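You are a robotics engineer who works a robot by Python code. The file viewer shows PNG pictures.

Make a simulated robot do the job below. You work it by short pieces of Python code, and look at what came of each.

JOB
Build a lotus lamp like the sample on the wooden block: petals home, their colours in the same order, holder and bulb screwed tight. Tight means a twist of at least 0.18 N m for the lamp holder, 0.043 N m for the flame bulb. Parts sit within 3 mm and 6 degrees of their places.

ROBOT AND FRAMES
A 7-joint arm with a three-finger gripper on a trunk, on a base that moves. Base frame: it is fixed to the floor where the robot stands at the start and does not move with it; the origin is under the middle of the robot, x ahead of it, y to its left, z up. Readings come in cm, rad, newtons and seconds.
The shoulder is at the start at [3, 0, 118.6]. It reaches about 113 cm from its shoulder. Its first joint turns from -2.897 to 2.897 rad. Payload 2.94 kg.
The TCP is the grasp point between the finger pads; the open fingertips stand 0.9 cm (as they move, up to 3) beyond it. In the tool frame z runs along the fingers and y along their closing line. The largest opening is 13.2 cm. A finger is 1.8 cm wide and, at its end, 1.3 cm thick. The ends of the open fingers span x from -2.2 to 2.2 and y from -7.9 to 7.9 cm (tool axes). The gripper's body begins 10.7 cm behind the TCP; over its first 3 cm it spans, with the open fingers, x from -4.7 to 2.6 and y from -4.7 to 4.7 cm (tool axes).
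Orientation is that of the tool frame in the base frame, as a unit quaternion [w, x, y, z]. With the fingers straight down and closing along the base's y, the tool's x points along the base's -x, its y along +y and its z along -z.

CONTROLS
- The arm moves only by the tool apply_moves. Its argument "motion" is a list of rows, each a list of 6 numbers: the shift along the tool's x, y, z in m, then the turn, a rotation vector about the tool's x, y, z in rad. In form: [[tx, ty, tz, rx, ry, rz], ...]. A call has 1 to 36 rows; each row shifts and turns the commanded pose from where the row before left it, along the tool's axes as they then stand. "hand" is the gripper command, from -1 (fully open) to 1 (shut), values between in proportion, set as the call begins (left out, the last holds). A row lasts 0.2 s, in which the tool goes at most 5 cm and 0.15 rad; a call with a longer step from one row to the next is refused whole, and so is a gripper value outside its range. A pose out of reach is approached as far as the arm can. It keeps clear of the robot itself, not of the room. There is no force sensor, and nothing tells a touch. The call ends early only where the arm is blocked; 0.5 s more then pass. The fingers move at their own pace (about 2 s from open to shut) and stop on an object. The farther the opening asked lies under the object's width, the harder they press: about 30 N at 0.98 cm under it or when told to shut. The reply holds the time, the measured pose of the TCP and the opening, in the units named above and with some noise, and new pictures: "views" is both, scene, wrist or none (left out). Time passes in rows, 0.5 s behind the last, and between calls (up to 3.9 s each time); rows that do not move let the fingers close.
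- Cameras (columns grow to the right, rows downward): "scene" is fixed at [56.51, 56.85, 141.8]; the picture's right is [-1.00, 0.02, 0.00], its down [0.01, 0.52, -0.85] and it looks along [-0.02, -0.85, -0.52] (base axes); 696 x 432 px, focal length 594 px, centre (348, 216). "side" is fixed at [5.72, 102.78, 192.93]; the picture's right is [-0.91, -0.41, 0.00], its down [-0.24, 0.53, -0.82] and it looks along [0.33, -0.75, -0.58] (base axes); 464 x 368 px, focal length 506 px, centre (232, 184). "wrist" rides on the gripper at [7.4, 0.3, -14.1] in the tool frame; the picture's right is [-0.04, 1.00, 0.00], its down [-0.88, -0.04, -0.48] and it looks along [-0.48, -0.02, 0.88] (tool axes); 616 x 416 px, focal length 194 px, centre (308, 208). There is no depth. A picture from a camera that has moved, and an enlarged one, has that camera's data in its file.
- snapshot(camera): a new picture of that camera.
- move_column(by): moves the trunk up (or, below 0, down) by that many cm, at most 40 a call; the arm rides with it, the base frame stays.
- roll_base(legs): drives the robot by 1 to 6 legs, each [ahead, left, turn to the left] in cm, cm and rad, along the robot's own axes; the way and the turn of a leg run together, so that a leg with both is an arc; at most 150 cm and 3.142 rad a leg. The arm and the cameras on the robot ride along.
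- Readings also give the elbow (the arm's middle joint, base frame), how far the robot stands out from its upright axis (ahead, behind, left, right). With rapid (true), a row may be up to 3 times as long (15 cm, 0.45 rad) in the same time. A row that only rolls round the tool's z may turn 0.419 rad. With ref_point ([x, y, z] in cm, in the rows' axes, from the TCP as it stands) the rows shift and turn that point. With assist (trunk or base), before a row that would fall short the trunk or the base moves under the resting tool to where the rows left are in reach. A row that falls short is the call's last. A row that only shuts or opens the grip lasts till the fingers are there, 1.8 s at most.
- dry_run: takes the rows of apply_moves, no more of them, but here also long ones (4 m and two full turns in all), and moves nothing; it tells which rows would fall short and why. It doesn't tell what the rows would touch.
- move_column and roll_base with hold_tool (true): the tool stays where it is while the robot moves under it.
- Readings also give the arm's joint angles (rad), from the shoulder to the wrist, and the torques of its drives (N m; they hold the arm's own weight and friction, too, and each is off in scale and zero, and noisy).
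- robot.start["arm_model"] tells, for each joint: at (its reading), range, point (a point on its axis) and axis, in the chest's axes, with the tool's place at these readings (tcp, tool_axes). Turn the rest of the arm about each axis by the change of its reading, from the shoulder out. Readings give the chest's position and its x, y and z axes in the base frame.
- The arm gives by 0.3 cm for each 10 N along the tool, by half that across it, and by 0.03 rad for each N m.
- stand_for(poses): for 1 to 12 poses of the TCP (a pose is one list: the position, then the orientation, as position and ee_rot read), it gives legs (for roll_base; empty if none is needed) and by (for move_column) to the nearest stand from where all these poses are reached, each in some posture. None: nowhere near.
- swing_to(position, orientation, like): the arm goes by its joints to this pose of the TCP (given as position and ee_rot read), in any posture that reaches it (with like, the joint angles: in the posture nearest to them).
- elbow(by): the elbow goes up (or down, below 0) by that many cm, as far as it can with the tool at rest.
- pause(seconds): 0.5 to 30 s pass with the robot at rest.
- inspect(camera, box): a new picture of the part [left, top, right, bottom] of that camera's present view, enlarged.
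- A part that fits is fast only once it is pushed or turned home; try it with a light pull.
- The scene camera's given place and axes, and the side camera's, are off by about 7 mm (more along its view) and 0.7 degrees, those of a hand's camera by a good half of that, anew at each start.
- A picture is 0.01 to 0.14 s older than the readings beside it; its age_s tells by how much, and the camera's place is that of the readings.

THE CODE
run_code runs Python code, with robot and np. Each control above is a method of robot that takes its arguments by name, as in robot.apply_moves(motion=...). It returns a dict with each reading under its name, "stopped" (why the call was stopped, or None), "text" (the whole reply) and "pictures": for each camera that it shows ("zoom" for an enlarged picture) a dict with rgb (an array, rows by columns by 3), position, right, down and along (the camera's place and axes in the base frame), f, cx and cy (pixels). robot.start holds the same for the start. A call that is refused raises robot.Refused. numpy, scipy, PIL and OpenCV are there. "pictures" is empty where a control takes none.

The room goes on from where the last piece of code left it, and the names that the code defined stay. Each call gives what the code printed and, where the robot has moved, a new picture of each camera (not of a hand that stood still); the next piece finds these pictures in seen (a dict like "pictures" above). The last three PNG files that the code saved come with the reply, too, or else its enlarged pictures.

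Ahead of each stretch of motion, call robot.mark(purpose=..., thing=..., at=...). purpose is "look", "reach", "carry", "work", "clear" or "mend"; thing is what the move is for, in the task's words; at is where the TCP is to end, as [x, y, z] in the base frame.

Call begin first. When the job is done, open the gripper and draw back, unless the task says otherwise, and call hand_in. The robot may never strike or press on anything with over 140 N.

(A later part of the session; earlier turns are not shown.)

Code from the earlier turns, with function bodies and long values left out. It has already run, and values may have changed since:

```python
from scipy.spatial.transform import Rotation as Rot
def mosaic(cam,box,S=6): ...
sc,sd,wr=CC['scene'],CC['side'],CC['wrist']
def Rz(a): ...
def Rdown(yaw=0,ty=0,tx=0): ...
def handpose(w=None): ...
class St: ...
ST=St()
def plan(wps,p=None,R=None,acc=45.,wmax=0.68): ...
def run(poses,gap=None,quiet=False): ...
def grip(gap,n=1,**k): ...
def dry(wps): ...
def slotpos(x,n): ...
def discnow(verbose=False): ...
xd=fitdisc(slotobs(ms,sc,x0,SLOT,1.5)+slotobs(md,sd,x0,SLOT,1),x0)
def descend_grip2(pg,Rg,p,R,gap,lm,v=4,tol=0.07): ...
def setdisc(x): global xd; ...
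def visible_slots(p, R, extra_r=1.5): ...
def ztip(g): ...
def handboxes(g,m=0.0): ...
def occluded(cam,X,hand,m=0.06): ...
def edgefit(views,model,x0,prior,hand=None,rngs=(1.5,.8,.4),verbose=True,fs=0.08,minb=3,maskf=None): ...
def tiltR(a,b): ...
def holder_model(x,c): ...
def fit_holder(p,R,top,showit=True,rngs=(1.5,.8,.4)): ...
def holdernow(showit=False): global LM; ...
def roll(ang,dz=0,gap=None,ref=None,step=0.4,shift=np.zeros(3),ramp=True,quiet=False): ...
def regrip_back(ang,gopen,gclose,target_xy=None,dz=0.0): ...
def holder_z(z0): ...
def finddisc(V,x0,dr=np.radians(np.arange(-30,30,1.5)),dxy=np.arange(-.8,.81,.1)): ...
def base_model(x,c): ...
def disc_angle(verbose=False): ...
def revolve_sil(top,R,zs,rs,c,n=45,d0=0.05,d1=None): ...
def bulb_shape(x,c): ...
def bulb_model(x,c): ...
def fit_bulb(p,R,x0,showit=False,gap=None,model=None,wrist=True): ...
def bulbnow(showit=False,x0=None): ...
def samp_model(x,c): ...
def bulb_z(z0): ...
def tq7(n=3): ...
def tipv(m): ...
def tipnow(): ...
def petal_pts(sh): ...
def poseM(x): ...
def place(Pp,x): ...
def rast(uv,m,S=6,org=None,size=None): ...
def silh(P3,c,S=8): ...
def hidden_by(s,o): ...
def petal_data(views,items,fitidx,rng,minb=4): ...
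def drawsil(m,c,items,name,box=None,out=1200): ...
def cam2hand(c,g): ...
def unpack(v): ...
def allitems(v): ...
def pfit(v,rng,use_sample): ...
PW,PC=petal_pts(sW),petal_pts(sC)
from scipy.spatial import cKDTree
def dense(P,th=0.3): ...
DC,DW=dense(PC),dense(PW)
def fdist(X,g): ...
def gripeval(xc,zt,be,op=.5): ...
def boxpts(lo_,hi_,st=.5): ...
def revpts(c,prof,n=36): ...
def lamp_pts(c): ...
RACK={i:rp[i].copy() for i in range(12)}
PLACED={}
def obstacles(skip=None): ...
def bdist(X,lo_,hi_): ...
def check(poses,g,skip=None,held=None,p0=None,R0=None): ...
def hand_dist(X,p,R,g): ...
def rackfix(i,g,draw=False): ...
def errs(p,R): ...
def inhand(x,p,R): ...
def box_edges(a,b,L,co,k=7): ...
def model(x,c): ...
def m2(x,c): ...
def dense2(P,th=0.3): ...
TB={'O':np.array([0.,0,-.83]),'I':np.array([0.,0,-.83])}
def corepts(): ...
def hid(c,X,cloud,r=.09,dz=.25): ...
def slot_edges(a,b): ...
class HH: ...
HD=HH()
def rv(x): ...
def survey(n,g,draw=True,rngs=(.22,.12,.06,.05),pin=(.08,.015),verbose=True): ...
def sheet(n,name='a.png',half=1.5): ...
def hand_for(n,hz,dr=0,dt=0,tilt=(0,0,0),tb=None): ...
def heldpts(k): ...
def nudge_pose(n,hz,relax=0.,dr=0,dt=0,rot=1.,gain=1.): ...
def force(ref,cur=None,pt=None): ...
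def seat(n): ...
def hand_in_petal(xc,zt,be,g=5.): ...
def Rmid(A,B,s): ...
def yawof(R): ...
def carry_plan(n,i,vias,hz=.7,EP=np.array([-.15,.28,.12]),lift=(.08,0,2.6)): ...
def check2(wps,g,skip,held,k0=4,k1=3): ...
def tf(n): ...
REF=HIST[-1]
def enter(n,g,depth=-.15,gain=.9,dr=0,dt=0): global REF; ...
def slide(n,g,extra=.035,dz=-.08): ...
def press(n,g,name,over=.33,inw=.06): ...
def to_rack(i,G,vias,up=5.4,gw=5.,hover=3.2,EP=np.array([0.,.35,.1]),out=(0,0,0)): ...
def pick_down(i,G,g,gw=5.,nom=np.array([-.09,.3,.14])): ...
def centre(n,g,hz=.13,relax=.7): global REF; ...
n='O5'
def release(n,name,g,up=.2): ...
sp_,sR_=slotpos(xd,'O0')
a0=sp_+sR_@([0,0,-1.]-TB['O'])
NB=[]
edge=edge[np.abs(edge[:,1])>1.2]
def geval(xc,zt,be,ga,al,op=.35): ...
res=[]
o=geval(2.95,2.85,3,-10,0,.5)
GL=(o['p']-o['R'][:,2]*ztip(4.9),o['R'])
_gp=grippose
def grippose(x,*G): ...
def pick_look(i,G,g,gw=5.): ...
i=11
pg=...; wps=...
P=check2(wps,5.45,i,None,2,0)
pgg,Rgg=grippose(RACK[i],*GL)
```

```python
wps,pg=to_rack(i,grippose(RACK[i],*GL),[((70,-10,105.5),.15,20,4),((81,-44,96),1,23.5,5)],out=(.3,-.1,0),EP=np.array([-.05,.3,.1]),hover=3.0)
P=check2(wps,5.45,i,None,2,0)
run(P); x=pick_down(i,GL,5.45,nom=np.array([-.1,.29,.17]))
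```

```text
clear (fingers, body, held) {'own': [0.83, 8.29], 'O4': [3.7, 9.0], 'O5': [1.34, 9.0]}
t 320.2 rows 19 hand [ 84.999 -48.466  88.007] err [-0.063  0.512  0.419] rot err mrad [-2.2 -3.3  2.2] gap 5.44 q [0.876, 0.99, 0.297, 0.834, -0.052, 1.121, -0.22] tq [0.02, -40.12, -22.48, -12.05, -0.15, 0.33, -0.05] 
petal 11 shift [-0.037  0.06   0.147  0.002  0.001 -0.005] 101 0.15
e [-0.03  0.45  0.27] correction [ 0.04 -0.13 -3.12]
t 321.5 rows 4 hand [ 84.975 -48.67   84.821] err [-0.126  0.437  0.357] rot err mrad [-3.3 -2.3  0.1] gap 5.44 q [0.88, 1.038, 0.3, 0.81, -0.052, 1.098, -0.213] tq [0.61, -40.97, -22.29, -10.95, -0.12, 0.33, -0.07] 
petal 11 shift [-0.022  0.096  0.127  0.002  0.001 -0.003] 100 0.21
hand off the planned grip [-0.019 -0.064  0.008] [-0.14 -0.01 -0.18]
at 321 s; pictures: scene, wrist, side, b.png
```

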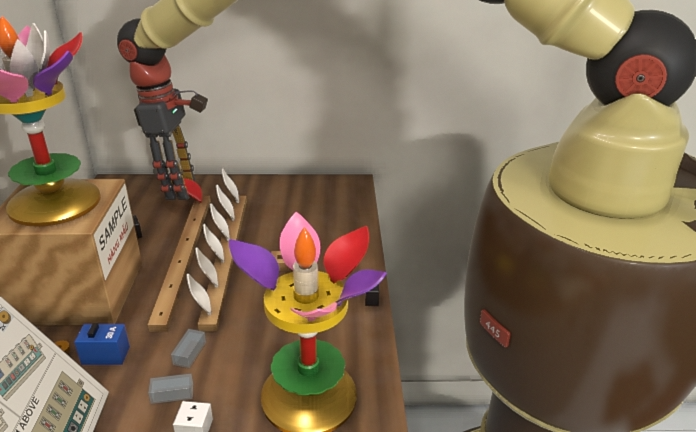

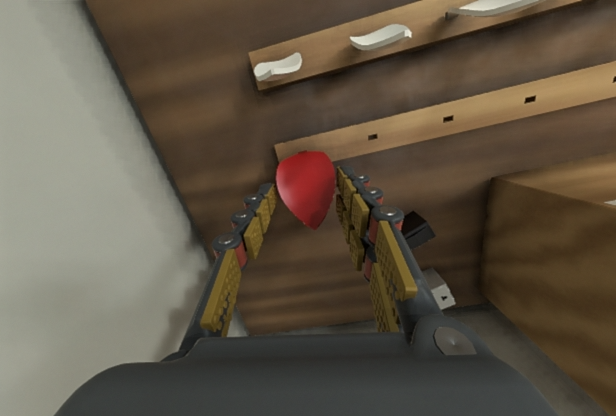

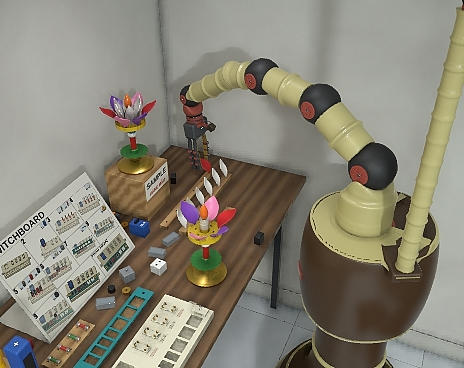

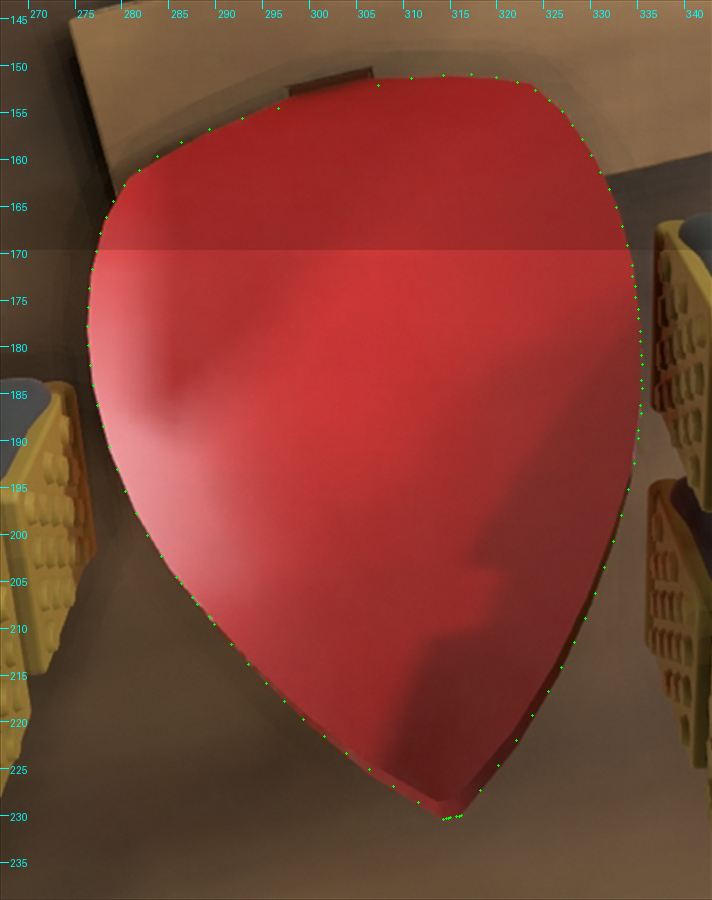

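```python
grip(4.3,1); x=pick_look(i,GL,4.9)
n='O0'
wps=carry_plan(n,i,[((82,-45,95),0,.03,14,3),((73,-14,104),0,.6,23,6),((3,1,4.6),1,1,16,3)],EP=np.array([-.1,.28,.05]),lift=(.08,0,2.4))
P=check2(wps,4.9,i,heldpts('O'),3,1); dry(wps)
P2=[hand_for(n,z) for z in (1,-1)]; check(P2[1:],5.4,None,None,*P2[0])
```

```text
t 322.4 rows 1 hand [ 84.934 -48.621  84.822] err [-0.167  0.485  0.359] rot err mrad [-2.5 -0.9 -0.3] gap 4.83 q [0.88, 1.038, 0.3, 0.81, -0.052, 1.1, -0.213] tq [0.32, -40.24, -22.46, -11.95, -0.1, 0.38, -0.07] 
petal 11 shift [-0.028  0.082  0.091  0.004  0.001 -0.001] 82 0.22
hand off the planned grip [-0.058 -0.001  0.043] [-0.2   0.07 -0.34]
end [ 64.52   5.39 102.72] yaw -0.19 0.51
clear (fingers, body, held) {'lamp': [4.43, 6.88, 1.42], 'rack': [5.33, 9.0, 2.56], 'O1': [1.76, 9.0, 1.96], 'O5': [1.29, 8.96, 0.01]}
24 every row is in reach
clear (fingers, body, held) {'lamp': [3.03, 5.51], 'O1': [0.36, 6.9], 'O5': [0.24, 6.82]}
at 322 s; pictures: scene, wrist, side, b.png
```

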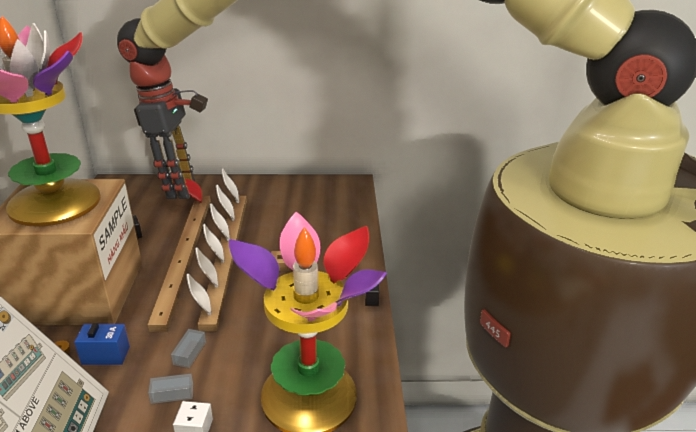

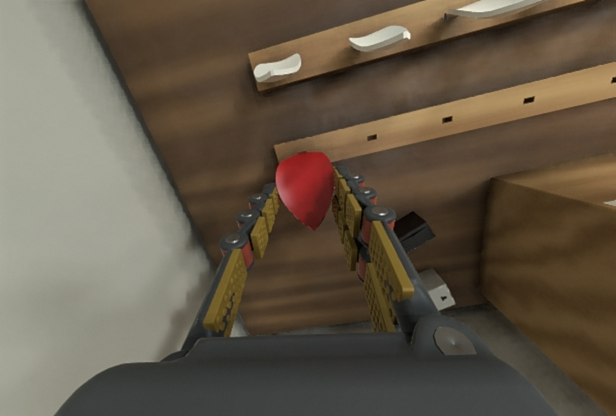

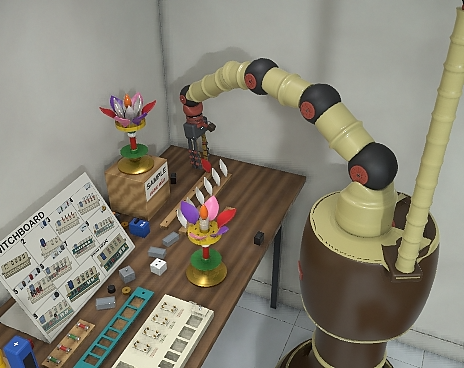

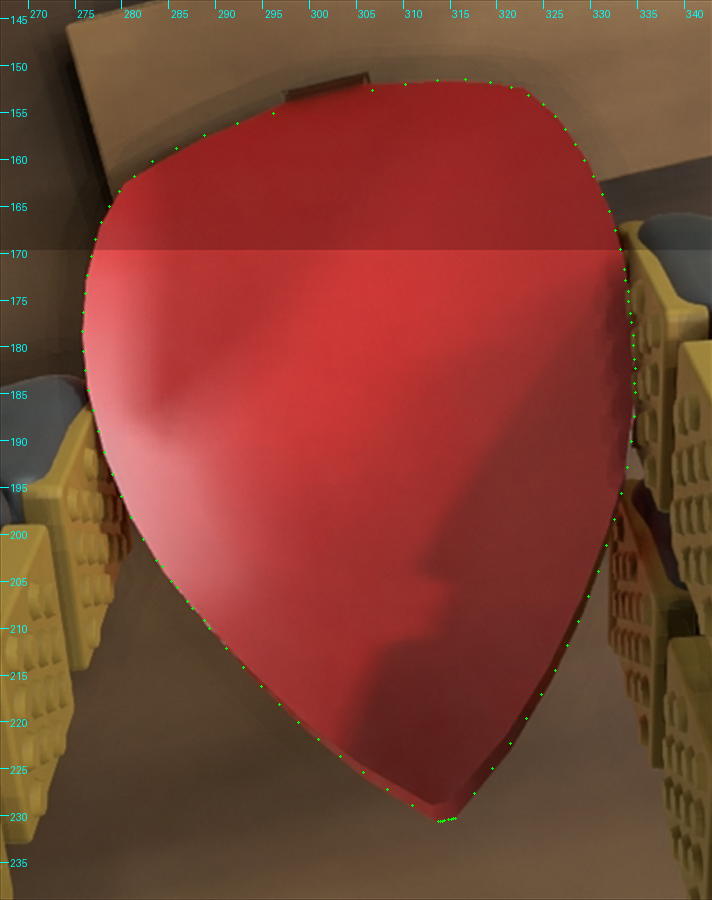

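```python
wps=carry_plan(n,i,[((82,-45,95),0,.03,14,3),((75.5,-12,106),0,.6,23,6),((4.2,1.5,6.5),1,1,16,3)],EP=np.array([-.1,.28,.05]),lift=(.08,0,2.4))
P=check2(wps,4.9,i,heldpts('O'),3,1); dry(wps)
```

```text
end [ 64.52   5.39 102.72] yaw -0.19 0.51
clear (fingers, body, held) {'lamp': [4.43, 6.89, 1.44], 'rack': [5.32, 9.0, 2.75], 'O1': [1.77, 9.0, 1.96], 'O5': [1.51, 8.97, 0.64]}
25 every row is in reach
at 322 s; pictures: scene, wrist, side
```

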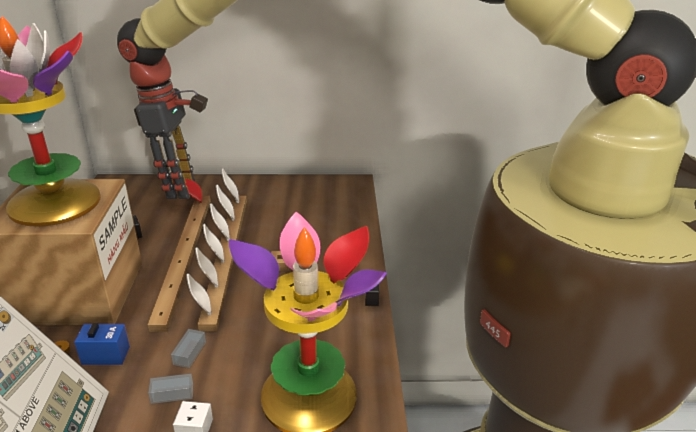

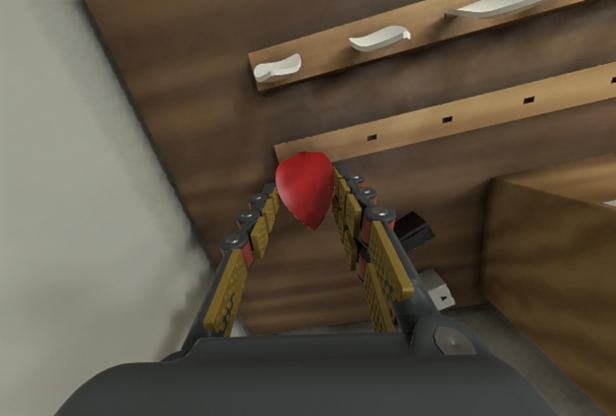

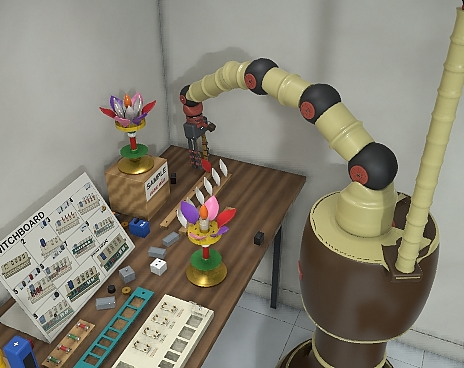

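```python
wps=carry_plan(n,i,[((82,-45,95),0,.03,14,3),((75.5,-12,108),0,.6,23,6),((3.5,2,8.6),1,1,16,2.5)],EP=np.array([-.1,.28,.05]),lift=(.08,0,2.4))
P=check2(wps,4.9,i,heldpts('O'),3,1)
X5=obstacles()['O5']; trk=cKDTree(X5); dmin=min(trk.query(heldpts('O')@R.T+p)[0].min() for p,R in P[:-2]); print(dmin)
if dmin>1.4:
    robot.mark(purpose='carry',thing='red petal',at=[float(x) for x in hand_for(n,-1)[0]])
    run(P); del RACK[i]
    HD.tbp=np.array([.02,.01,.02]); r=survey(n,4.83,tr=.1)
```

```text
end [ 64.52   5.39 102.72] yaw -0.19 0.51
clear (fingers, body, held) {'lamp': [4.43, 6.89, 1.45], 'rack': [5.32, 9.0, 2.85], 'O1': [1.77, 9.0, 1.97], 'O5': [1.52, 8.98, 1.56]}
2.043099470058123
t 328.7 rows 26 hand [ 64.253   5.743 102.553] err [-0.265  0.356 -0.167] rot err mrad [-2.2 -2.6 -3.2] gap 4.83 q [0.031, 0.152, 0.546, 1.628, -0.01, 0.862, -0.08] tq [-0.1, -24.18, -18.24, -10.72, -0.03, 0.15, -0.02] 
O0 tab-slot [-0.093  0.079  0.549] tilt deg [0.1  0.3  0.04] +- [0.006 0.007 0.009] [0.29 0.16 0.28]
    sw107:0.02 tw21:0.10 bw74:0.11 sS63:0.02 tS9:0.04 bS6:0.02 ss86:0.03 ts23:0.04 bs34:0.08 | dhand [ 0.06 -0.1   0.06] inhand [ 0.03  0.02 -0.01] [-0.2  0.4 -0.2] tb [ 0.026  0.008 -0.741] disc [-0.004  0.013  0.009] [ 1.2  1.7 -0.8] slot [0.226 0.426] true-cmd [-0.205  0.26  -0.106]
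at 329 s; pictures: scene, wrist, side, a.png
```

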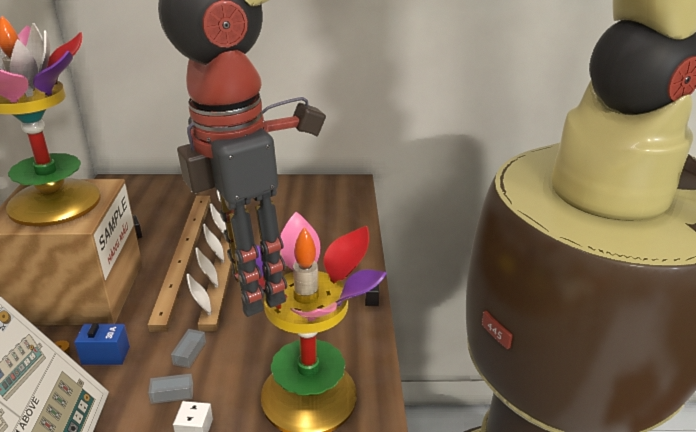

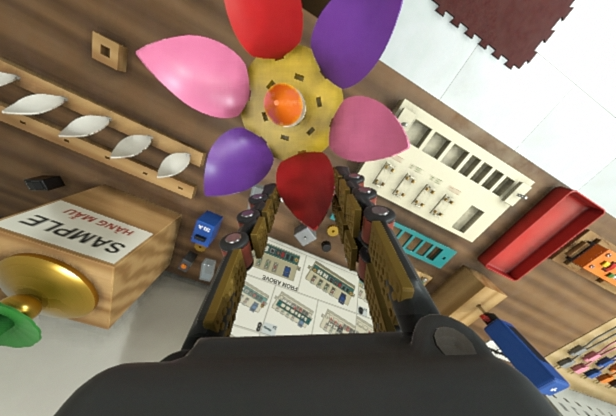

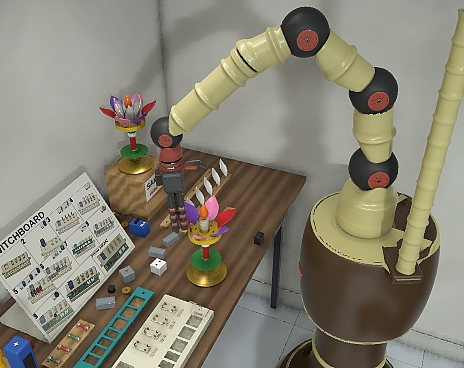

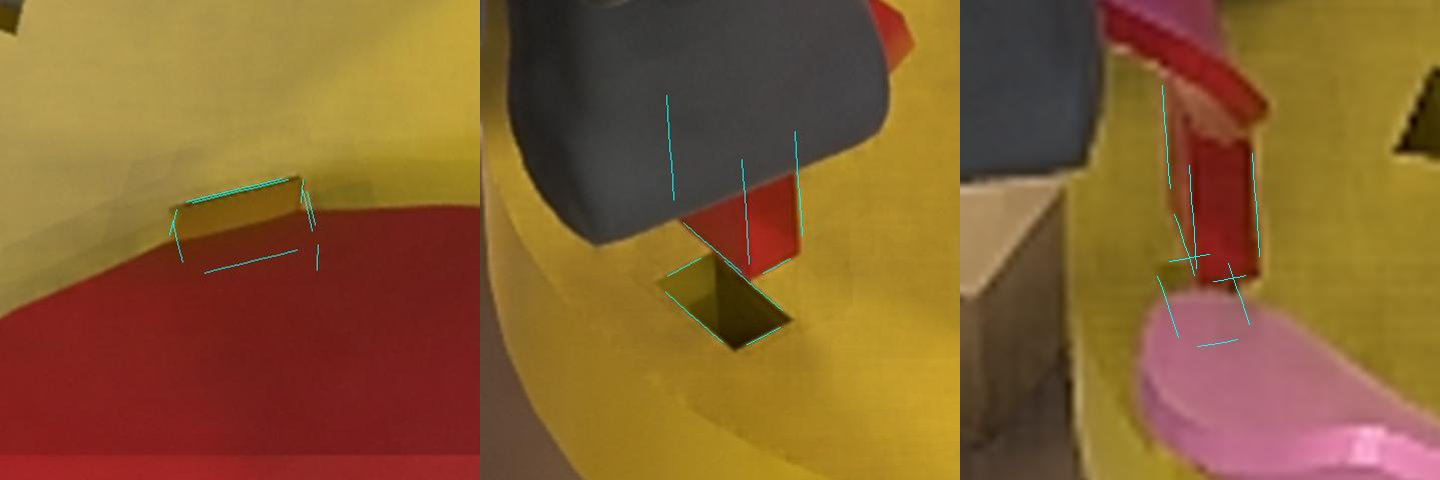

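```python
NOM=np.array([-.15,.28,-0.04]); r=centre(n,4.83,hz=.15,relax=.5)
```

```text
cmd [ 0.063 -0.025 -0.416]
t 330.0 rows 2 hand [ 64.313   5.608 102.416] err [-0.267  0.245  0.113] rot err mrad [-5.5 -5.2 -1.7] gap 4.83 q [0.03, 0.152, 0.55, 1.632, -0.017, 0.848, -0.073] tq [0.25, -24.05, -18.33, -10.3, 0.09, 0.19, -0.06] 
O0 tab-slot [ 0.003 -0.031  0.247] tilt deg [-0.08 -0.08  0.17] +- [0.005 0.007 0.009] [0.25 0.26 0.25]
    sw107:0.02 tw21:0.11 bw74:0.12 sS62:0.02 tS7:0.05 ss85:0.03 ts16:0.02 bs33:0.12 | dhand [ 0.09  0.01 -0.07] inhand [-0.    0.01  0.01] [-0.1 -0.  -0.1] tb [ 0.032  0.006 -0.745] disc [-0.004  0.011  0.008] [ 0.7  1.3 -1. ] slot [0.226 0.426] true-cmd [-0.181  0.258  0.039]
at 330 s; pictures: scene, wrist, side, a.png
```

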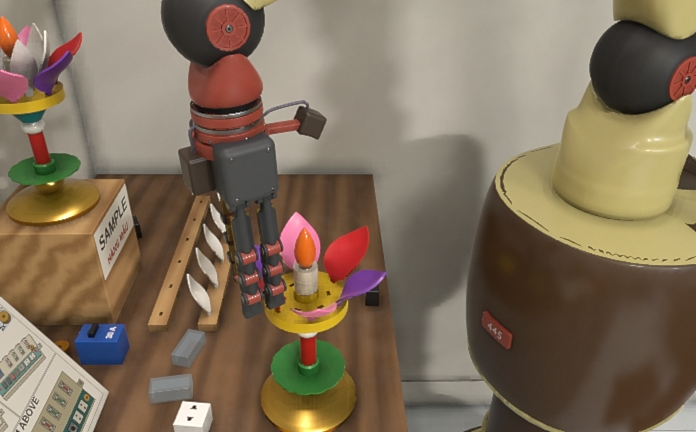

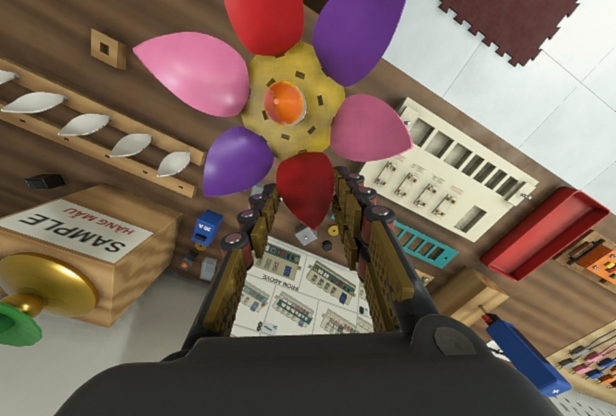

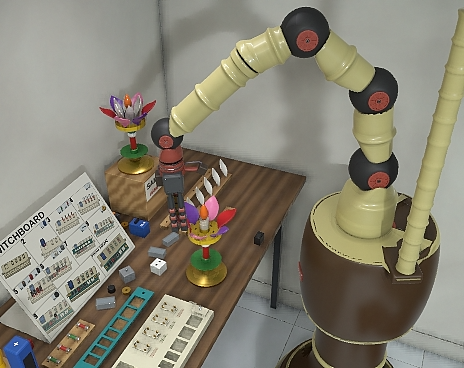

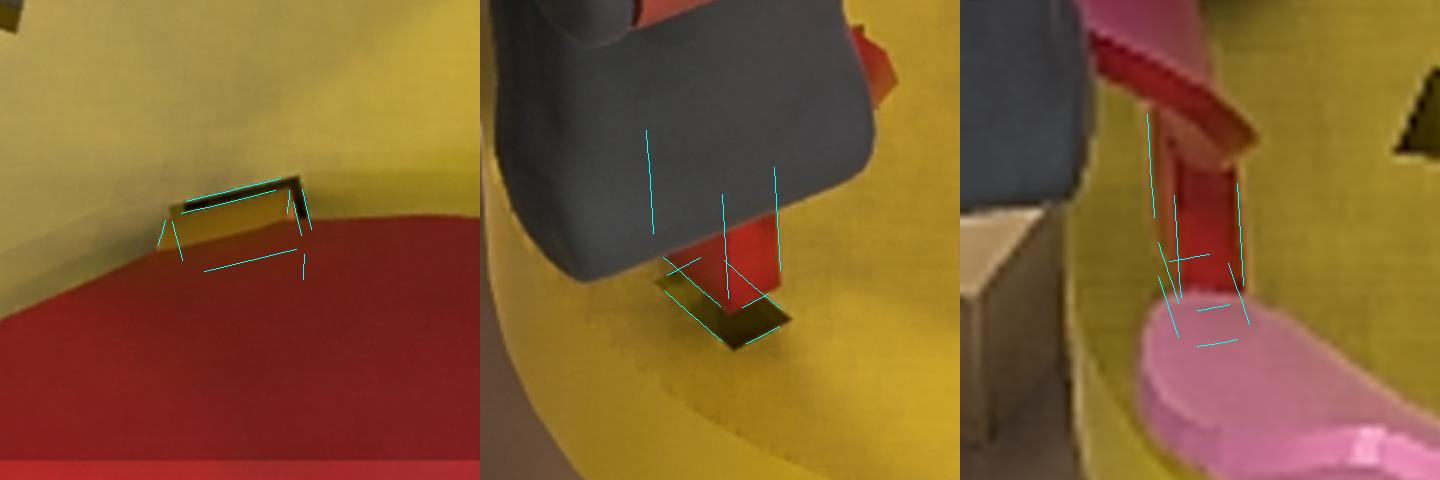

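```python
r,F=enter(n,4.83,depth=-.15,gain=.8,dr=.005)
```

```text
cmd [-0.015  0.02  -0.397]
t 331.0 rows 3 hand [ 64.379   5.731 102.019] err [-0.187  0.348  0.112] rot err mrad [-5.9 -5.9 -0.2] gap 4.83 q [0.03, 0.157, 0.553, 1.63, -0.017, 0.843, -0.073] tq [0.29, -24.04, -18.37, -10.46, -0.08, 0.12, 0.02] 
O0 tab-slot [ 0.031 -0.016 -0.12 ] tilt deg [-0.17 -0.19  0.36] +- [0.012 0.009 0.018] [0.25 0.31 0.27]
    sw110:0.01 tw11:0.09 bw74:0.11 sS55:0.02 ss85:0.03 ts7:0.05 bs32:0.09 | dhand [ 0.01 -0.06 -0.06] inhand [-0.   -0.01 -0.01] [-0.  -0.1 -0.2] tb [ 0.029  0.003 -0.741] disc [-0.004  0.008  0.007] [ 0.6  0.5 -0. ] slot [0.226 0.426] true-cmd [-0.172  0.286  0.052]
force r,t,z [ 0.1 -0.5 -0.1]
at 331 s; pictures: scene, wrist, side, a.png
```

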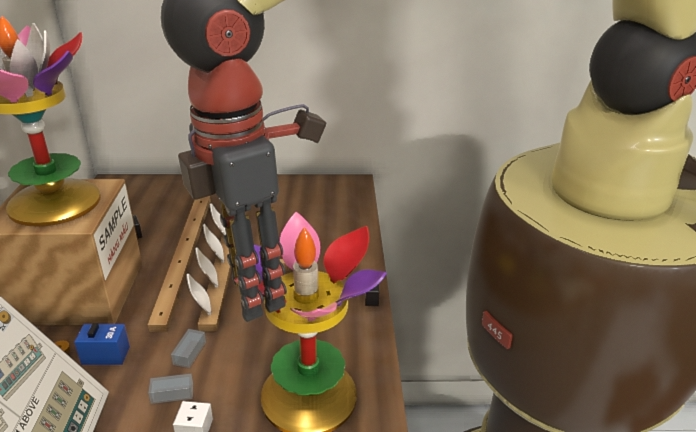

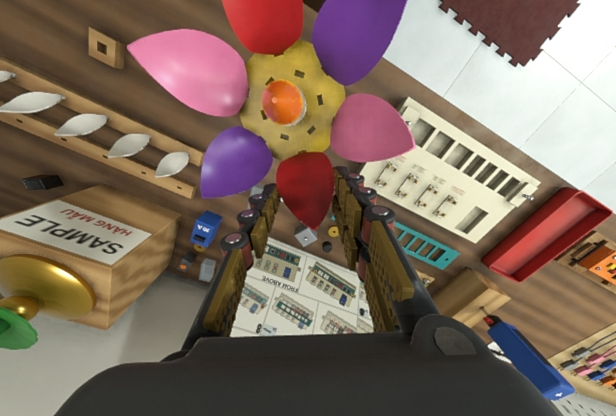

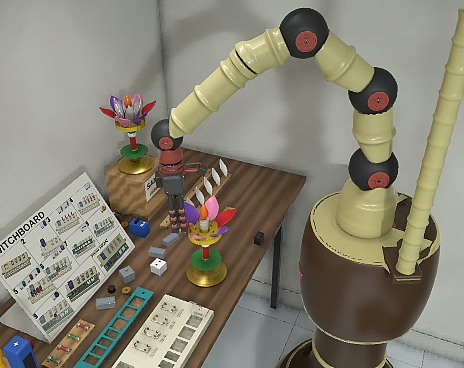

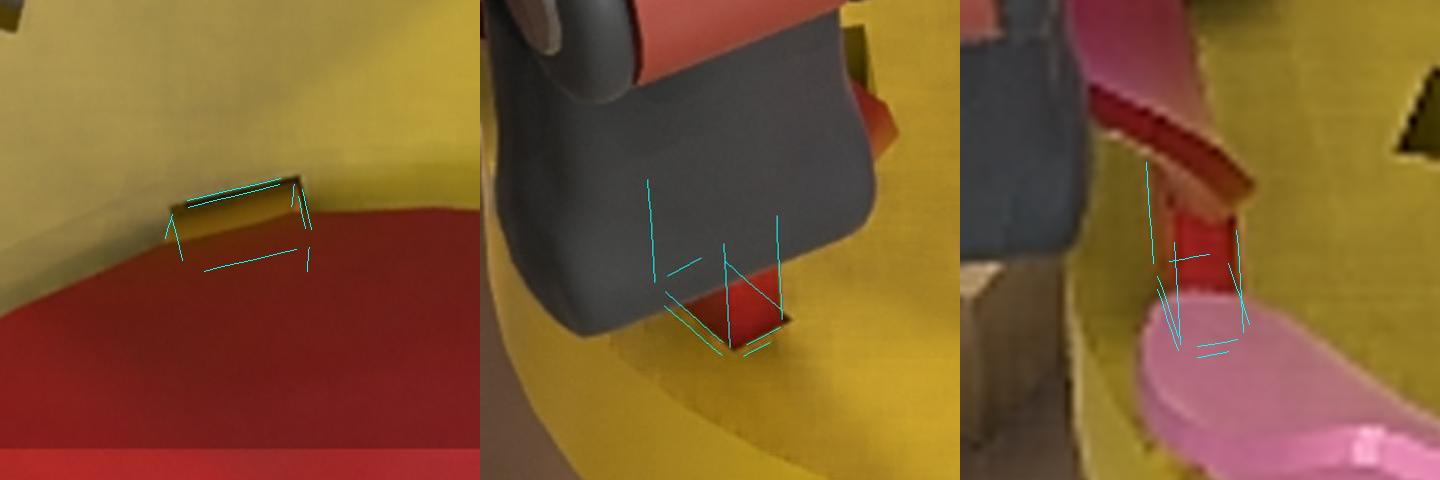

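```python
r,F=press(n,4.83,'red',over=.28,inw=.05)
```

```text
force r,t,z [ 0.1 -0.5 -0.1]
t 332.1 rows 5 hand [ 64.323   5.763 101.126] err [-0.173  0.413  0.38 ] rot err mrad [-7.4 -7.7  0.3] gap 4.83 q [0.028, 0.164, 0.562, 1.63, -0.021, 0.826, -0.07] tq [-0.32, -20.96, -16.74, -8.77, 0.2, 0.29, 0.0] 
O0 tab-slot [-0.029  0.024 -0.978] tilt deg [-0.2  -0.    0.48] +- [0.028 0.023 0.022] [0.37 0.52 0.36]
    sw106:0.02 bw74:0.10 sS52:0.02 ss85:0.04 bs13:0.07 | dhand [-0.   -0.08 -0.03] inhand [0.01 0.   0.  ] [-0.1  0.2 -0.1] tb [ 0.026  0.    -0.741] disc [-0.005  0.01   0.005] [0.8 1.4 0.1] slot [0.227 0.426] true-cmd [-0.177  0.338  0.352]
force r,t,z [-0.5  0.7 -4.3]
at 332 s; pictures: scene, wrist, side, a.png
```

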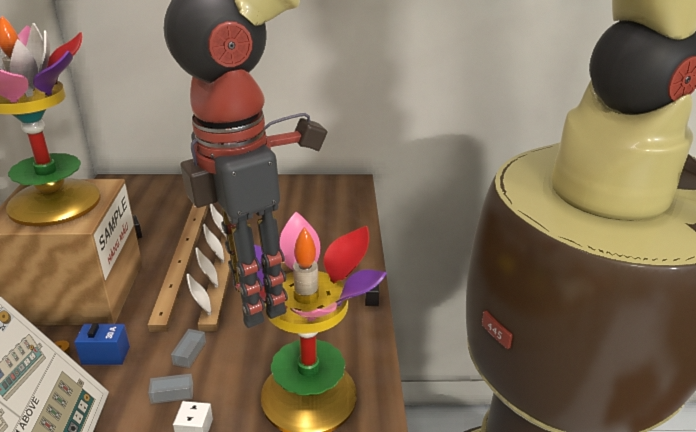

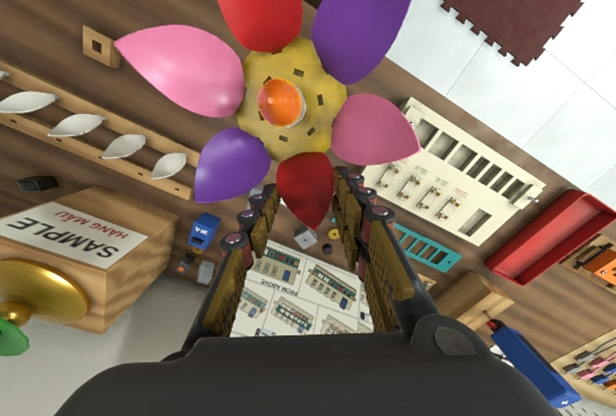

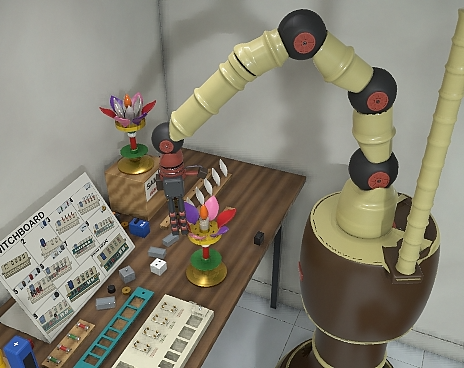

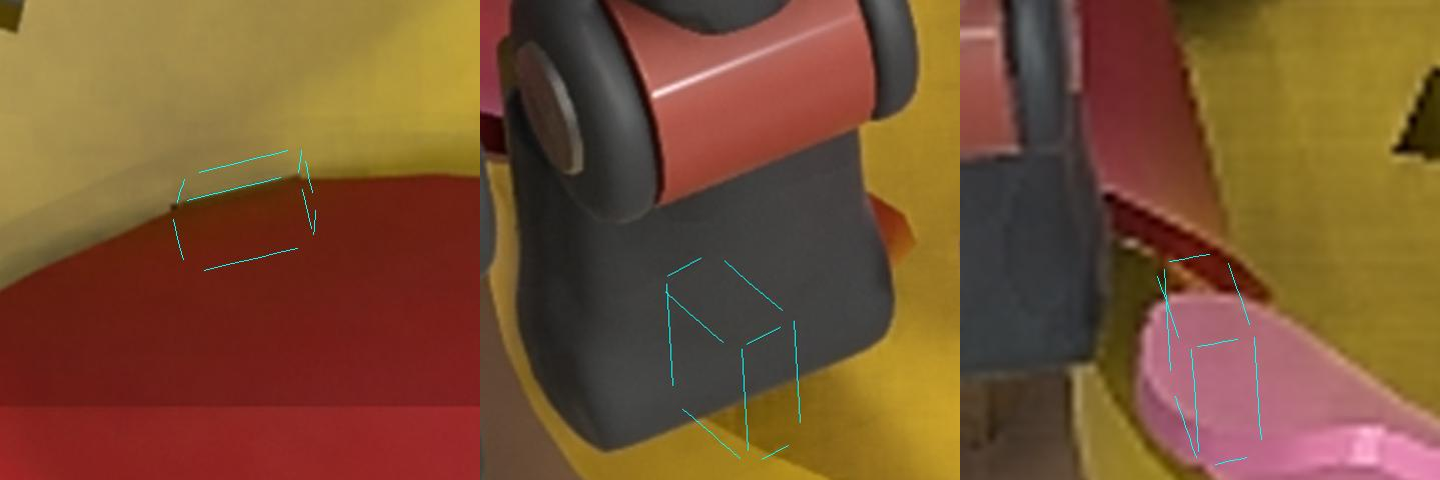

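```python
r=release(n,'red',5.35)
def wgrip(be=3.,zt=5.05,xm=1.66):
    """TCP pose in the white petal's frame: single finger inside, two outside"""
    R=Rot.from_rotvec([0,np.radians(be),0]).as_matrix()@Rdown(-np.pi/2); return np.array([xm,0,zt])-R[:,2]*ztip(.45),R
GW=wgrip(); print(GW)
sv=(HD.h.copy(),HD.R.copy(),dict(PLACED))
G6=wgrip(6); HD.h,HD.R=-G6[1].T@G6[0],G6[1].T
for m in ('I2','I3','I4','I5','I0','I1'):
    Pq=[hand_for(m,z) for z in (10,6,3,1,-1)]; print(m,Pq[-1][0].round(1),end=' ')
    check(Pq[1:],.45,None,heldpts('I'),*Pq[0]); check(Pq[1:],1.6,None,None,*Pq[0]); PLACED[m]='white'
HD.h,HD.R=sv[:2]; PLACED.clear(); PLACED.update(sv[2])
```

```text
t 333.1 rows 2 hand [ 64.138   5.668 101.107] err [-0.375  0.322  0.16 ] rot err mrad [-2.6 -2.4 -0.3] gap 5.28 q [0.031, 0.162, 0.562, 1.634, -0.014, 0.824, -0.079] tq [-0.22, -23.71, -18.25, -10.49, -0.04, 0.25, -0.05] 
O0 tab-slot [ 0.002  0.013 -0.966] tilt deg [-1.68  3.45 -0.28] +- [0.022 0.028 0.024] [0.54 0.23 0.45]
    sw109:0.01 bw87:0.12 sS48:0.02 bS36:0.12 ss85:0.03 bs7:0.11 | dhand [ 0.13 -0.05 -0.08] inhand [ 0.08  0.14 -0.1 ] [1.6 0.1 0.3] tb [ 0.026 -0.    -0.741] disc [-0.005  0.01   0.001] [ 2.5  2.7 -0.1] slot [0.227 0.426] true-cmd [-0.247  0.277  0.081]
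(array([1.783, 0.   , 7.403]), array([[-0.   ,  0.999, -0.052],
       [ 1.   ,  0.   ,  0.   ],
       [ 0.   , -0.052, -0.999]]))
I2 [ 54.2   0.5 103. ] clear (fingers, body, held) {'lamp': [1.12, 4.54, 0.03], 'O1': [4.15, 9.0, 2.95], 'O2': [1.45, 7.72, 1.19], 'O3': [1.45, 7.72, 1.19], 'O4': [4.15, 9.0, 2.95]}
clear (fingers, body, held) {'lamp': [0.54, 4.54], 'O2': [0.96, 7.72], 'O3': [0.96, 7.72]}
I3 [ 57.1  -3.  103. ] clear (fingers, body, held) {'lamp': [1.14, 4.55, 0.06], 'O2': [4.15, 9.0, 2.95], 'O3': [1.45, 7.72, 1.19], 'O4': [1.45, 7.72, 1.19], 'O5': [4.15, 9.0, 2.95], 'I2': [1.42, 6.56, 0.27]}
clear (fingers, body, held) {'lamp': [0.57, 4.55], 'O3': [0.96, 7.72], 'O4': [0.96, 7.72], 'I2': [1.68, 6.56]}
I4 [ 61.7  -2.3 103. ] clear (fingers, body, held) {'lamp': [1.16, 4.56, 0.02], 'O3': [4.15, 9.0, 2.95], 'O4': [1.45, 7.72, 1.19], 'O5': [1.45, 7.72, 1.19], 'O0': [4.15, 9.0, 2.95], 'I2': [4.69, 7.52, 3.34], 'I3': [1.42, 6.56, 0.27]}
clear (fingers, body, held) {'lamp': [0.59, 4.56], 'O4': [0.96, 7.72], 'O5': [0.96, 7.72], 'I3': [1.68, 6.56]}
I5 [ 63.3   2.  103. ] clear (fingers, body, held) {'lamp': [1.16, 4.55, 0.05], 'O1': [4.15, 9.0, 2.95], 'O4': [4.15, 9.0, 2.95], 'O5': [1.45, 7.72, 1.19], 'O0': [1.45, 7.72, 1.19], 'I3': [4.69, 7.52, 3.34], 'I4': [1.42, 6.56, 0.27]}
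clear (fingers, body, held) {'lamp': [0.58, 4.55], 'O5': [0.96, 7.72], 'O0': [0.96, 7.72], 'I4': [1.68, 6.56]}
I0 [ 60.4   5.6 103. ] clear (fingers, body, held) {'lamp': [1.13, 4.55, 0.03], 'O1': [1.45, 7.72, 1.19], 'O2': [4.15, 9.0, 2.95], 'O5': [4.15, 9.0, 2.95], 'O0': [1.45, 7.72, 1.19], 'I2': [4.69, 7.52, 3.34], 'I4': [4.69, 7.52, 3.34], 'I5': [1.42, 6.56, 0.27]}
clear (fingers, body, held) {'lamp': [0.56, 4.55], 'O1': [0.96, 7.72], 'O0': [0.96, 7.72], 'I5': [1.68, 6.56]}
I1 [ 55.8   4.8 103. ] clear (fingers, body, held) {'lamp': [1.11, 4.54, 0.05], 'O1': [1.45, 7.72, 1.19], 'O2': [1.45, 7.72, 1.19], 'O3': [4.15, 9.0, 2.95], 'O0': [4.15, 9.0, 2.95], 'I2': [1.42, 6.56, 0.27], 'I3': [4.69, 7.52, 3.34], 'I5': [4.69, 7.52, 3.34], 'I0': [1.42, 6.56, 0.27]}
clear (fingers, body, held) {'lamp': [0.54, 4.54], 'O1': [0.96, 7.72], 'O2': [0.96, 7.72], 'I2': [1.68, 6.56], 'I0': [1.68, 6.56]}
at 333 s; pictures: scene, wrist, side, a.png
```

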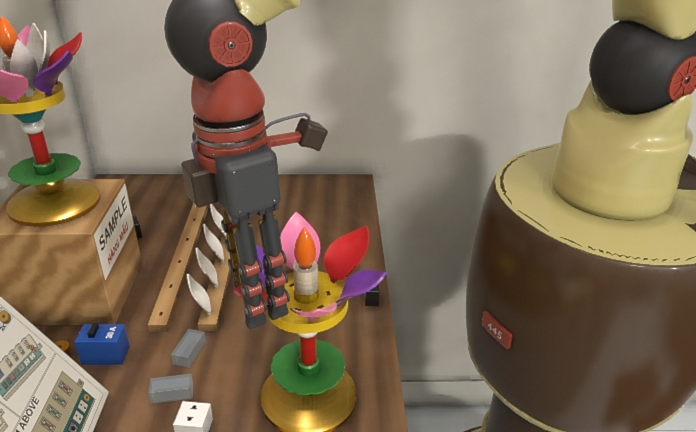

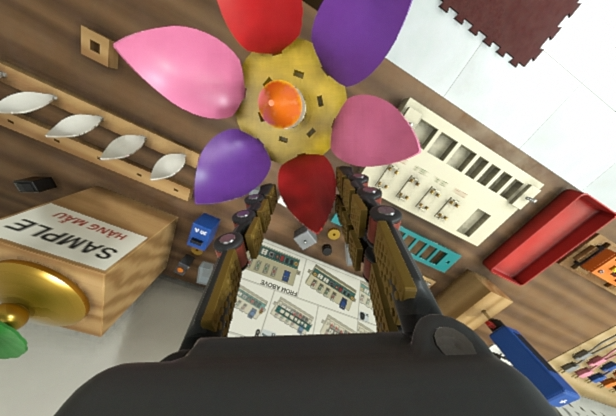

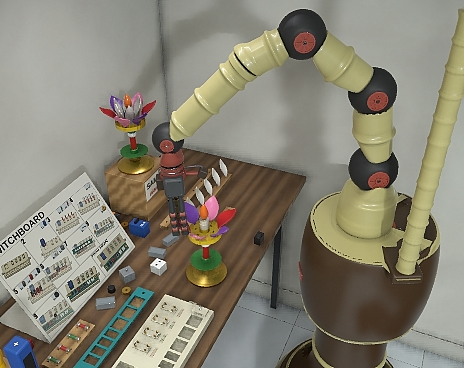

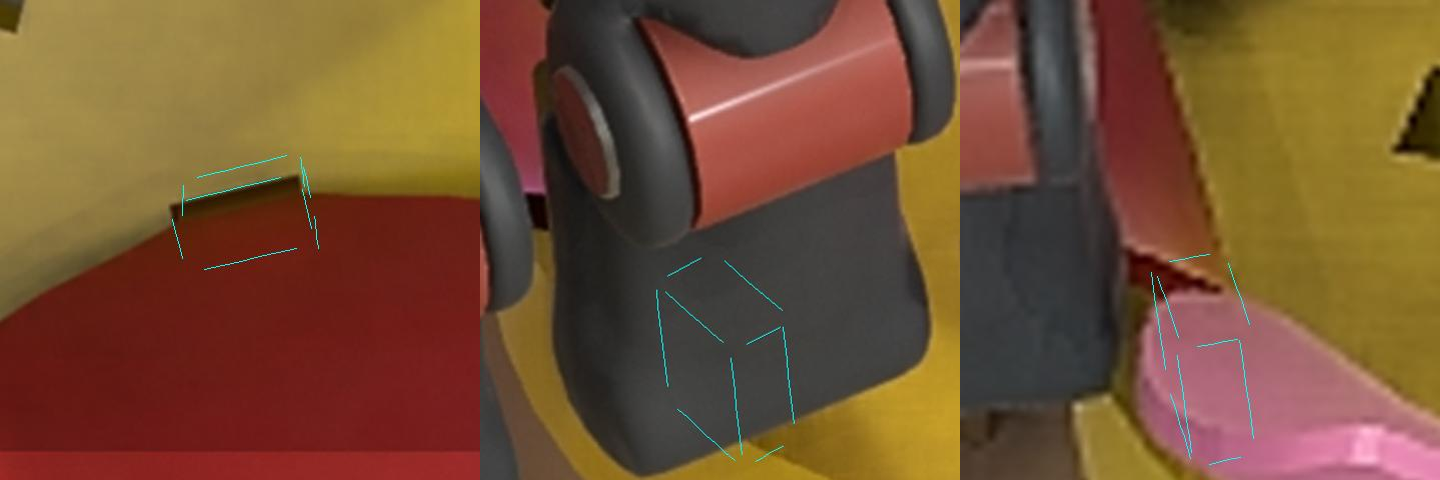

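```python
x_=xd.copy(); x_[:5]=[58.708,1.286,95.85,0,0]; setdisc(x_); TB['O']=np.array([0.01,0,-.755])
i=0; GW=wgrip(4.)
wps,pg=to_rack(i,grippose(RACK[i],*GW),[((72,1,105.5),.3,18,4),((76.5,-11,97),.9,20,4)],out=(.5,.3,0),EP=np.array([-.1,.3,.1]),hover=3.4)
P=check2(wps,5.3,i,None,2,0); dry(wps)
```

```text
clear (fingers, body, held) {'own': [2.21, 9.0], 'O5': [2.2, 7.8], 'O0': [1.6, 9.0]}
21 every row is in reach
at 333 s; pictures: scene, wrist, side
```

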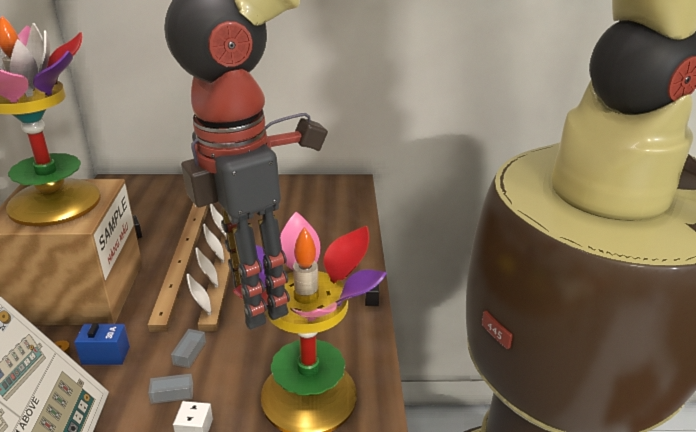

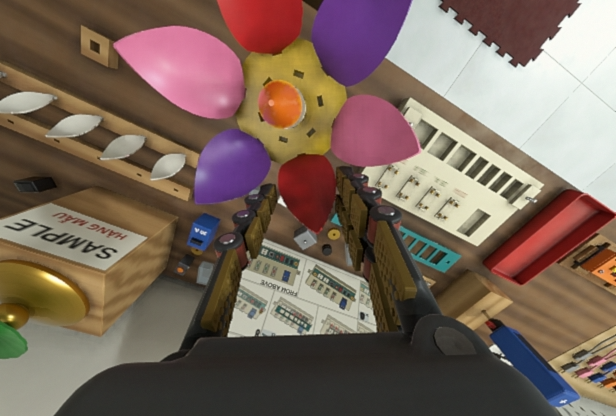

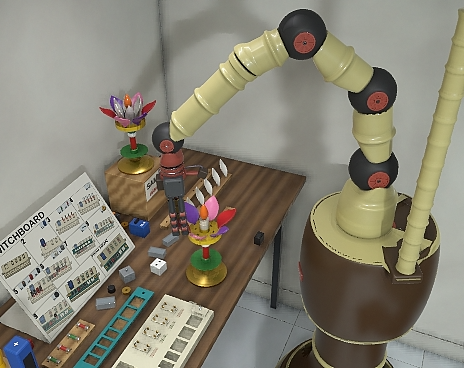

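```python
def hover_pose(i,G,h=3.4):
    pg,Rg=grippose(RACK[i],*G); return pg-Rg[:,2]*h-[0,0,h],Rg
wps,_=to_rack(i,hover_pose(i,GW),[((72,1,105.5),.3,18,4),((76.8,-11,97),.9,20,4)],out=(.5,.3,0),EP=np.array([-.1,.3,.1]),hover=3.4)
P=plan(wps); robot.mark(purpose='reach',thing='white petal',at=[float(x) for x in pg])
run(P); x,p,R=rackfix(i,5.3,True)
u=sc.proj(RACK[0][:3]+[1,0,4]); mm=mosaic('scene',[u[0]-30,u[1]-50,u[0]+40,u[1]+30]); drawsil(mm,sc,[place(PW,RACK[0]),place(PW,RACK[1])],'a.png',out=1100)
u=sc.proj(xd[:3]); mm=mosaic('scene',[u[0]-95,u[1]-90,u[0]+95,u[1]+45]); drawsil(mm,sc,[PC@seat(m)[1].T+seat(m)[0] for m in PLACED],'c.png',out=1300)
```

```text
t 338.4 rows 21 hand [ 76.944 -14.184  90.091] err [-0.235  0.512  0.087] rot err mrad [-3.2  1.3  2.5] gap 5.28 q [0.426, 0.536, 0.536, 1.326, 0.0, 0.866, 1.599] tq [-0.06, -32.23, -20.01, -9.28, -0.08, 0.2, -0.01] 
petal 0 shift [-0.034  0.07  -0.078  0.001 -0.013 -0.   ] 111 0.52
at 338 s; pictures: scene, wrist, side, b.png, a.png, c.png
```

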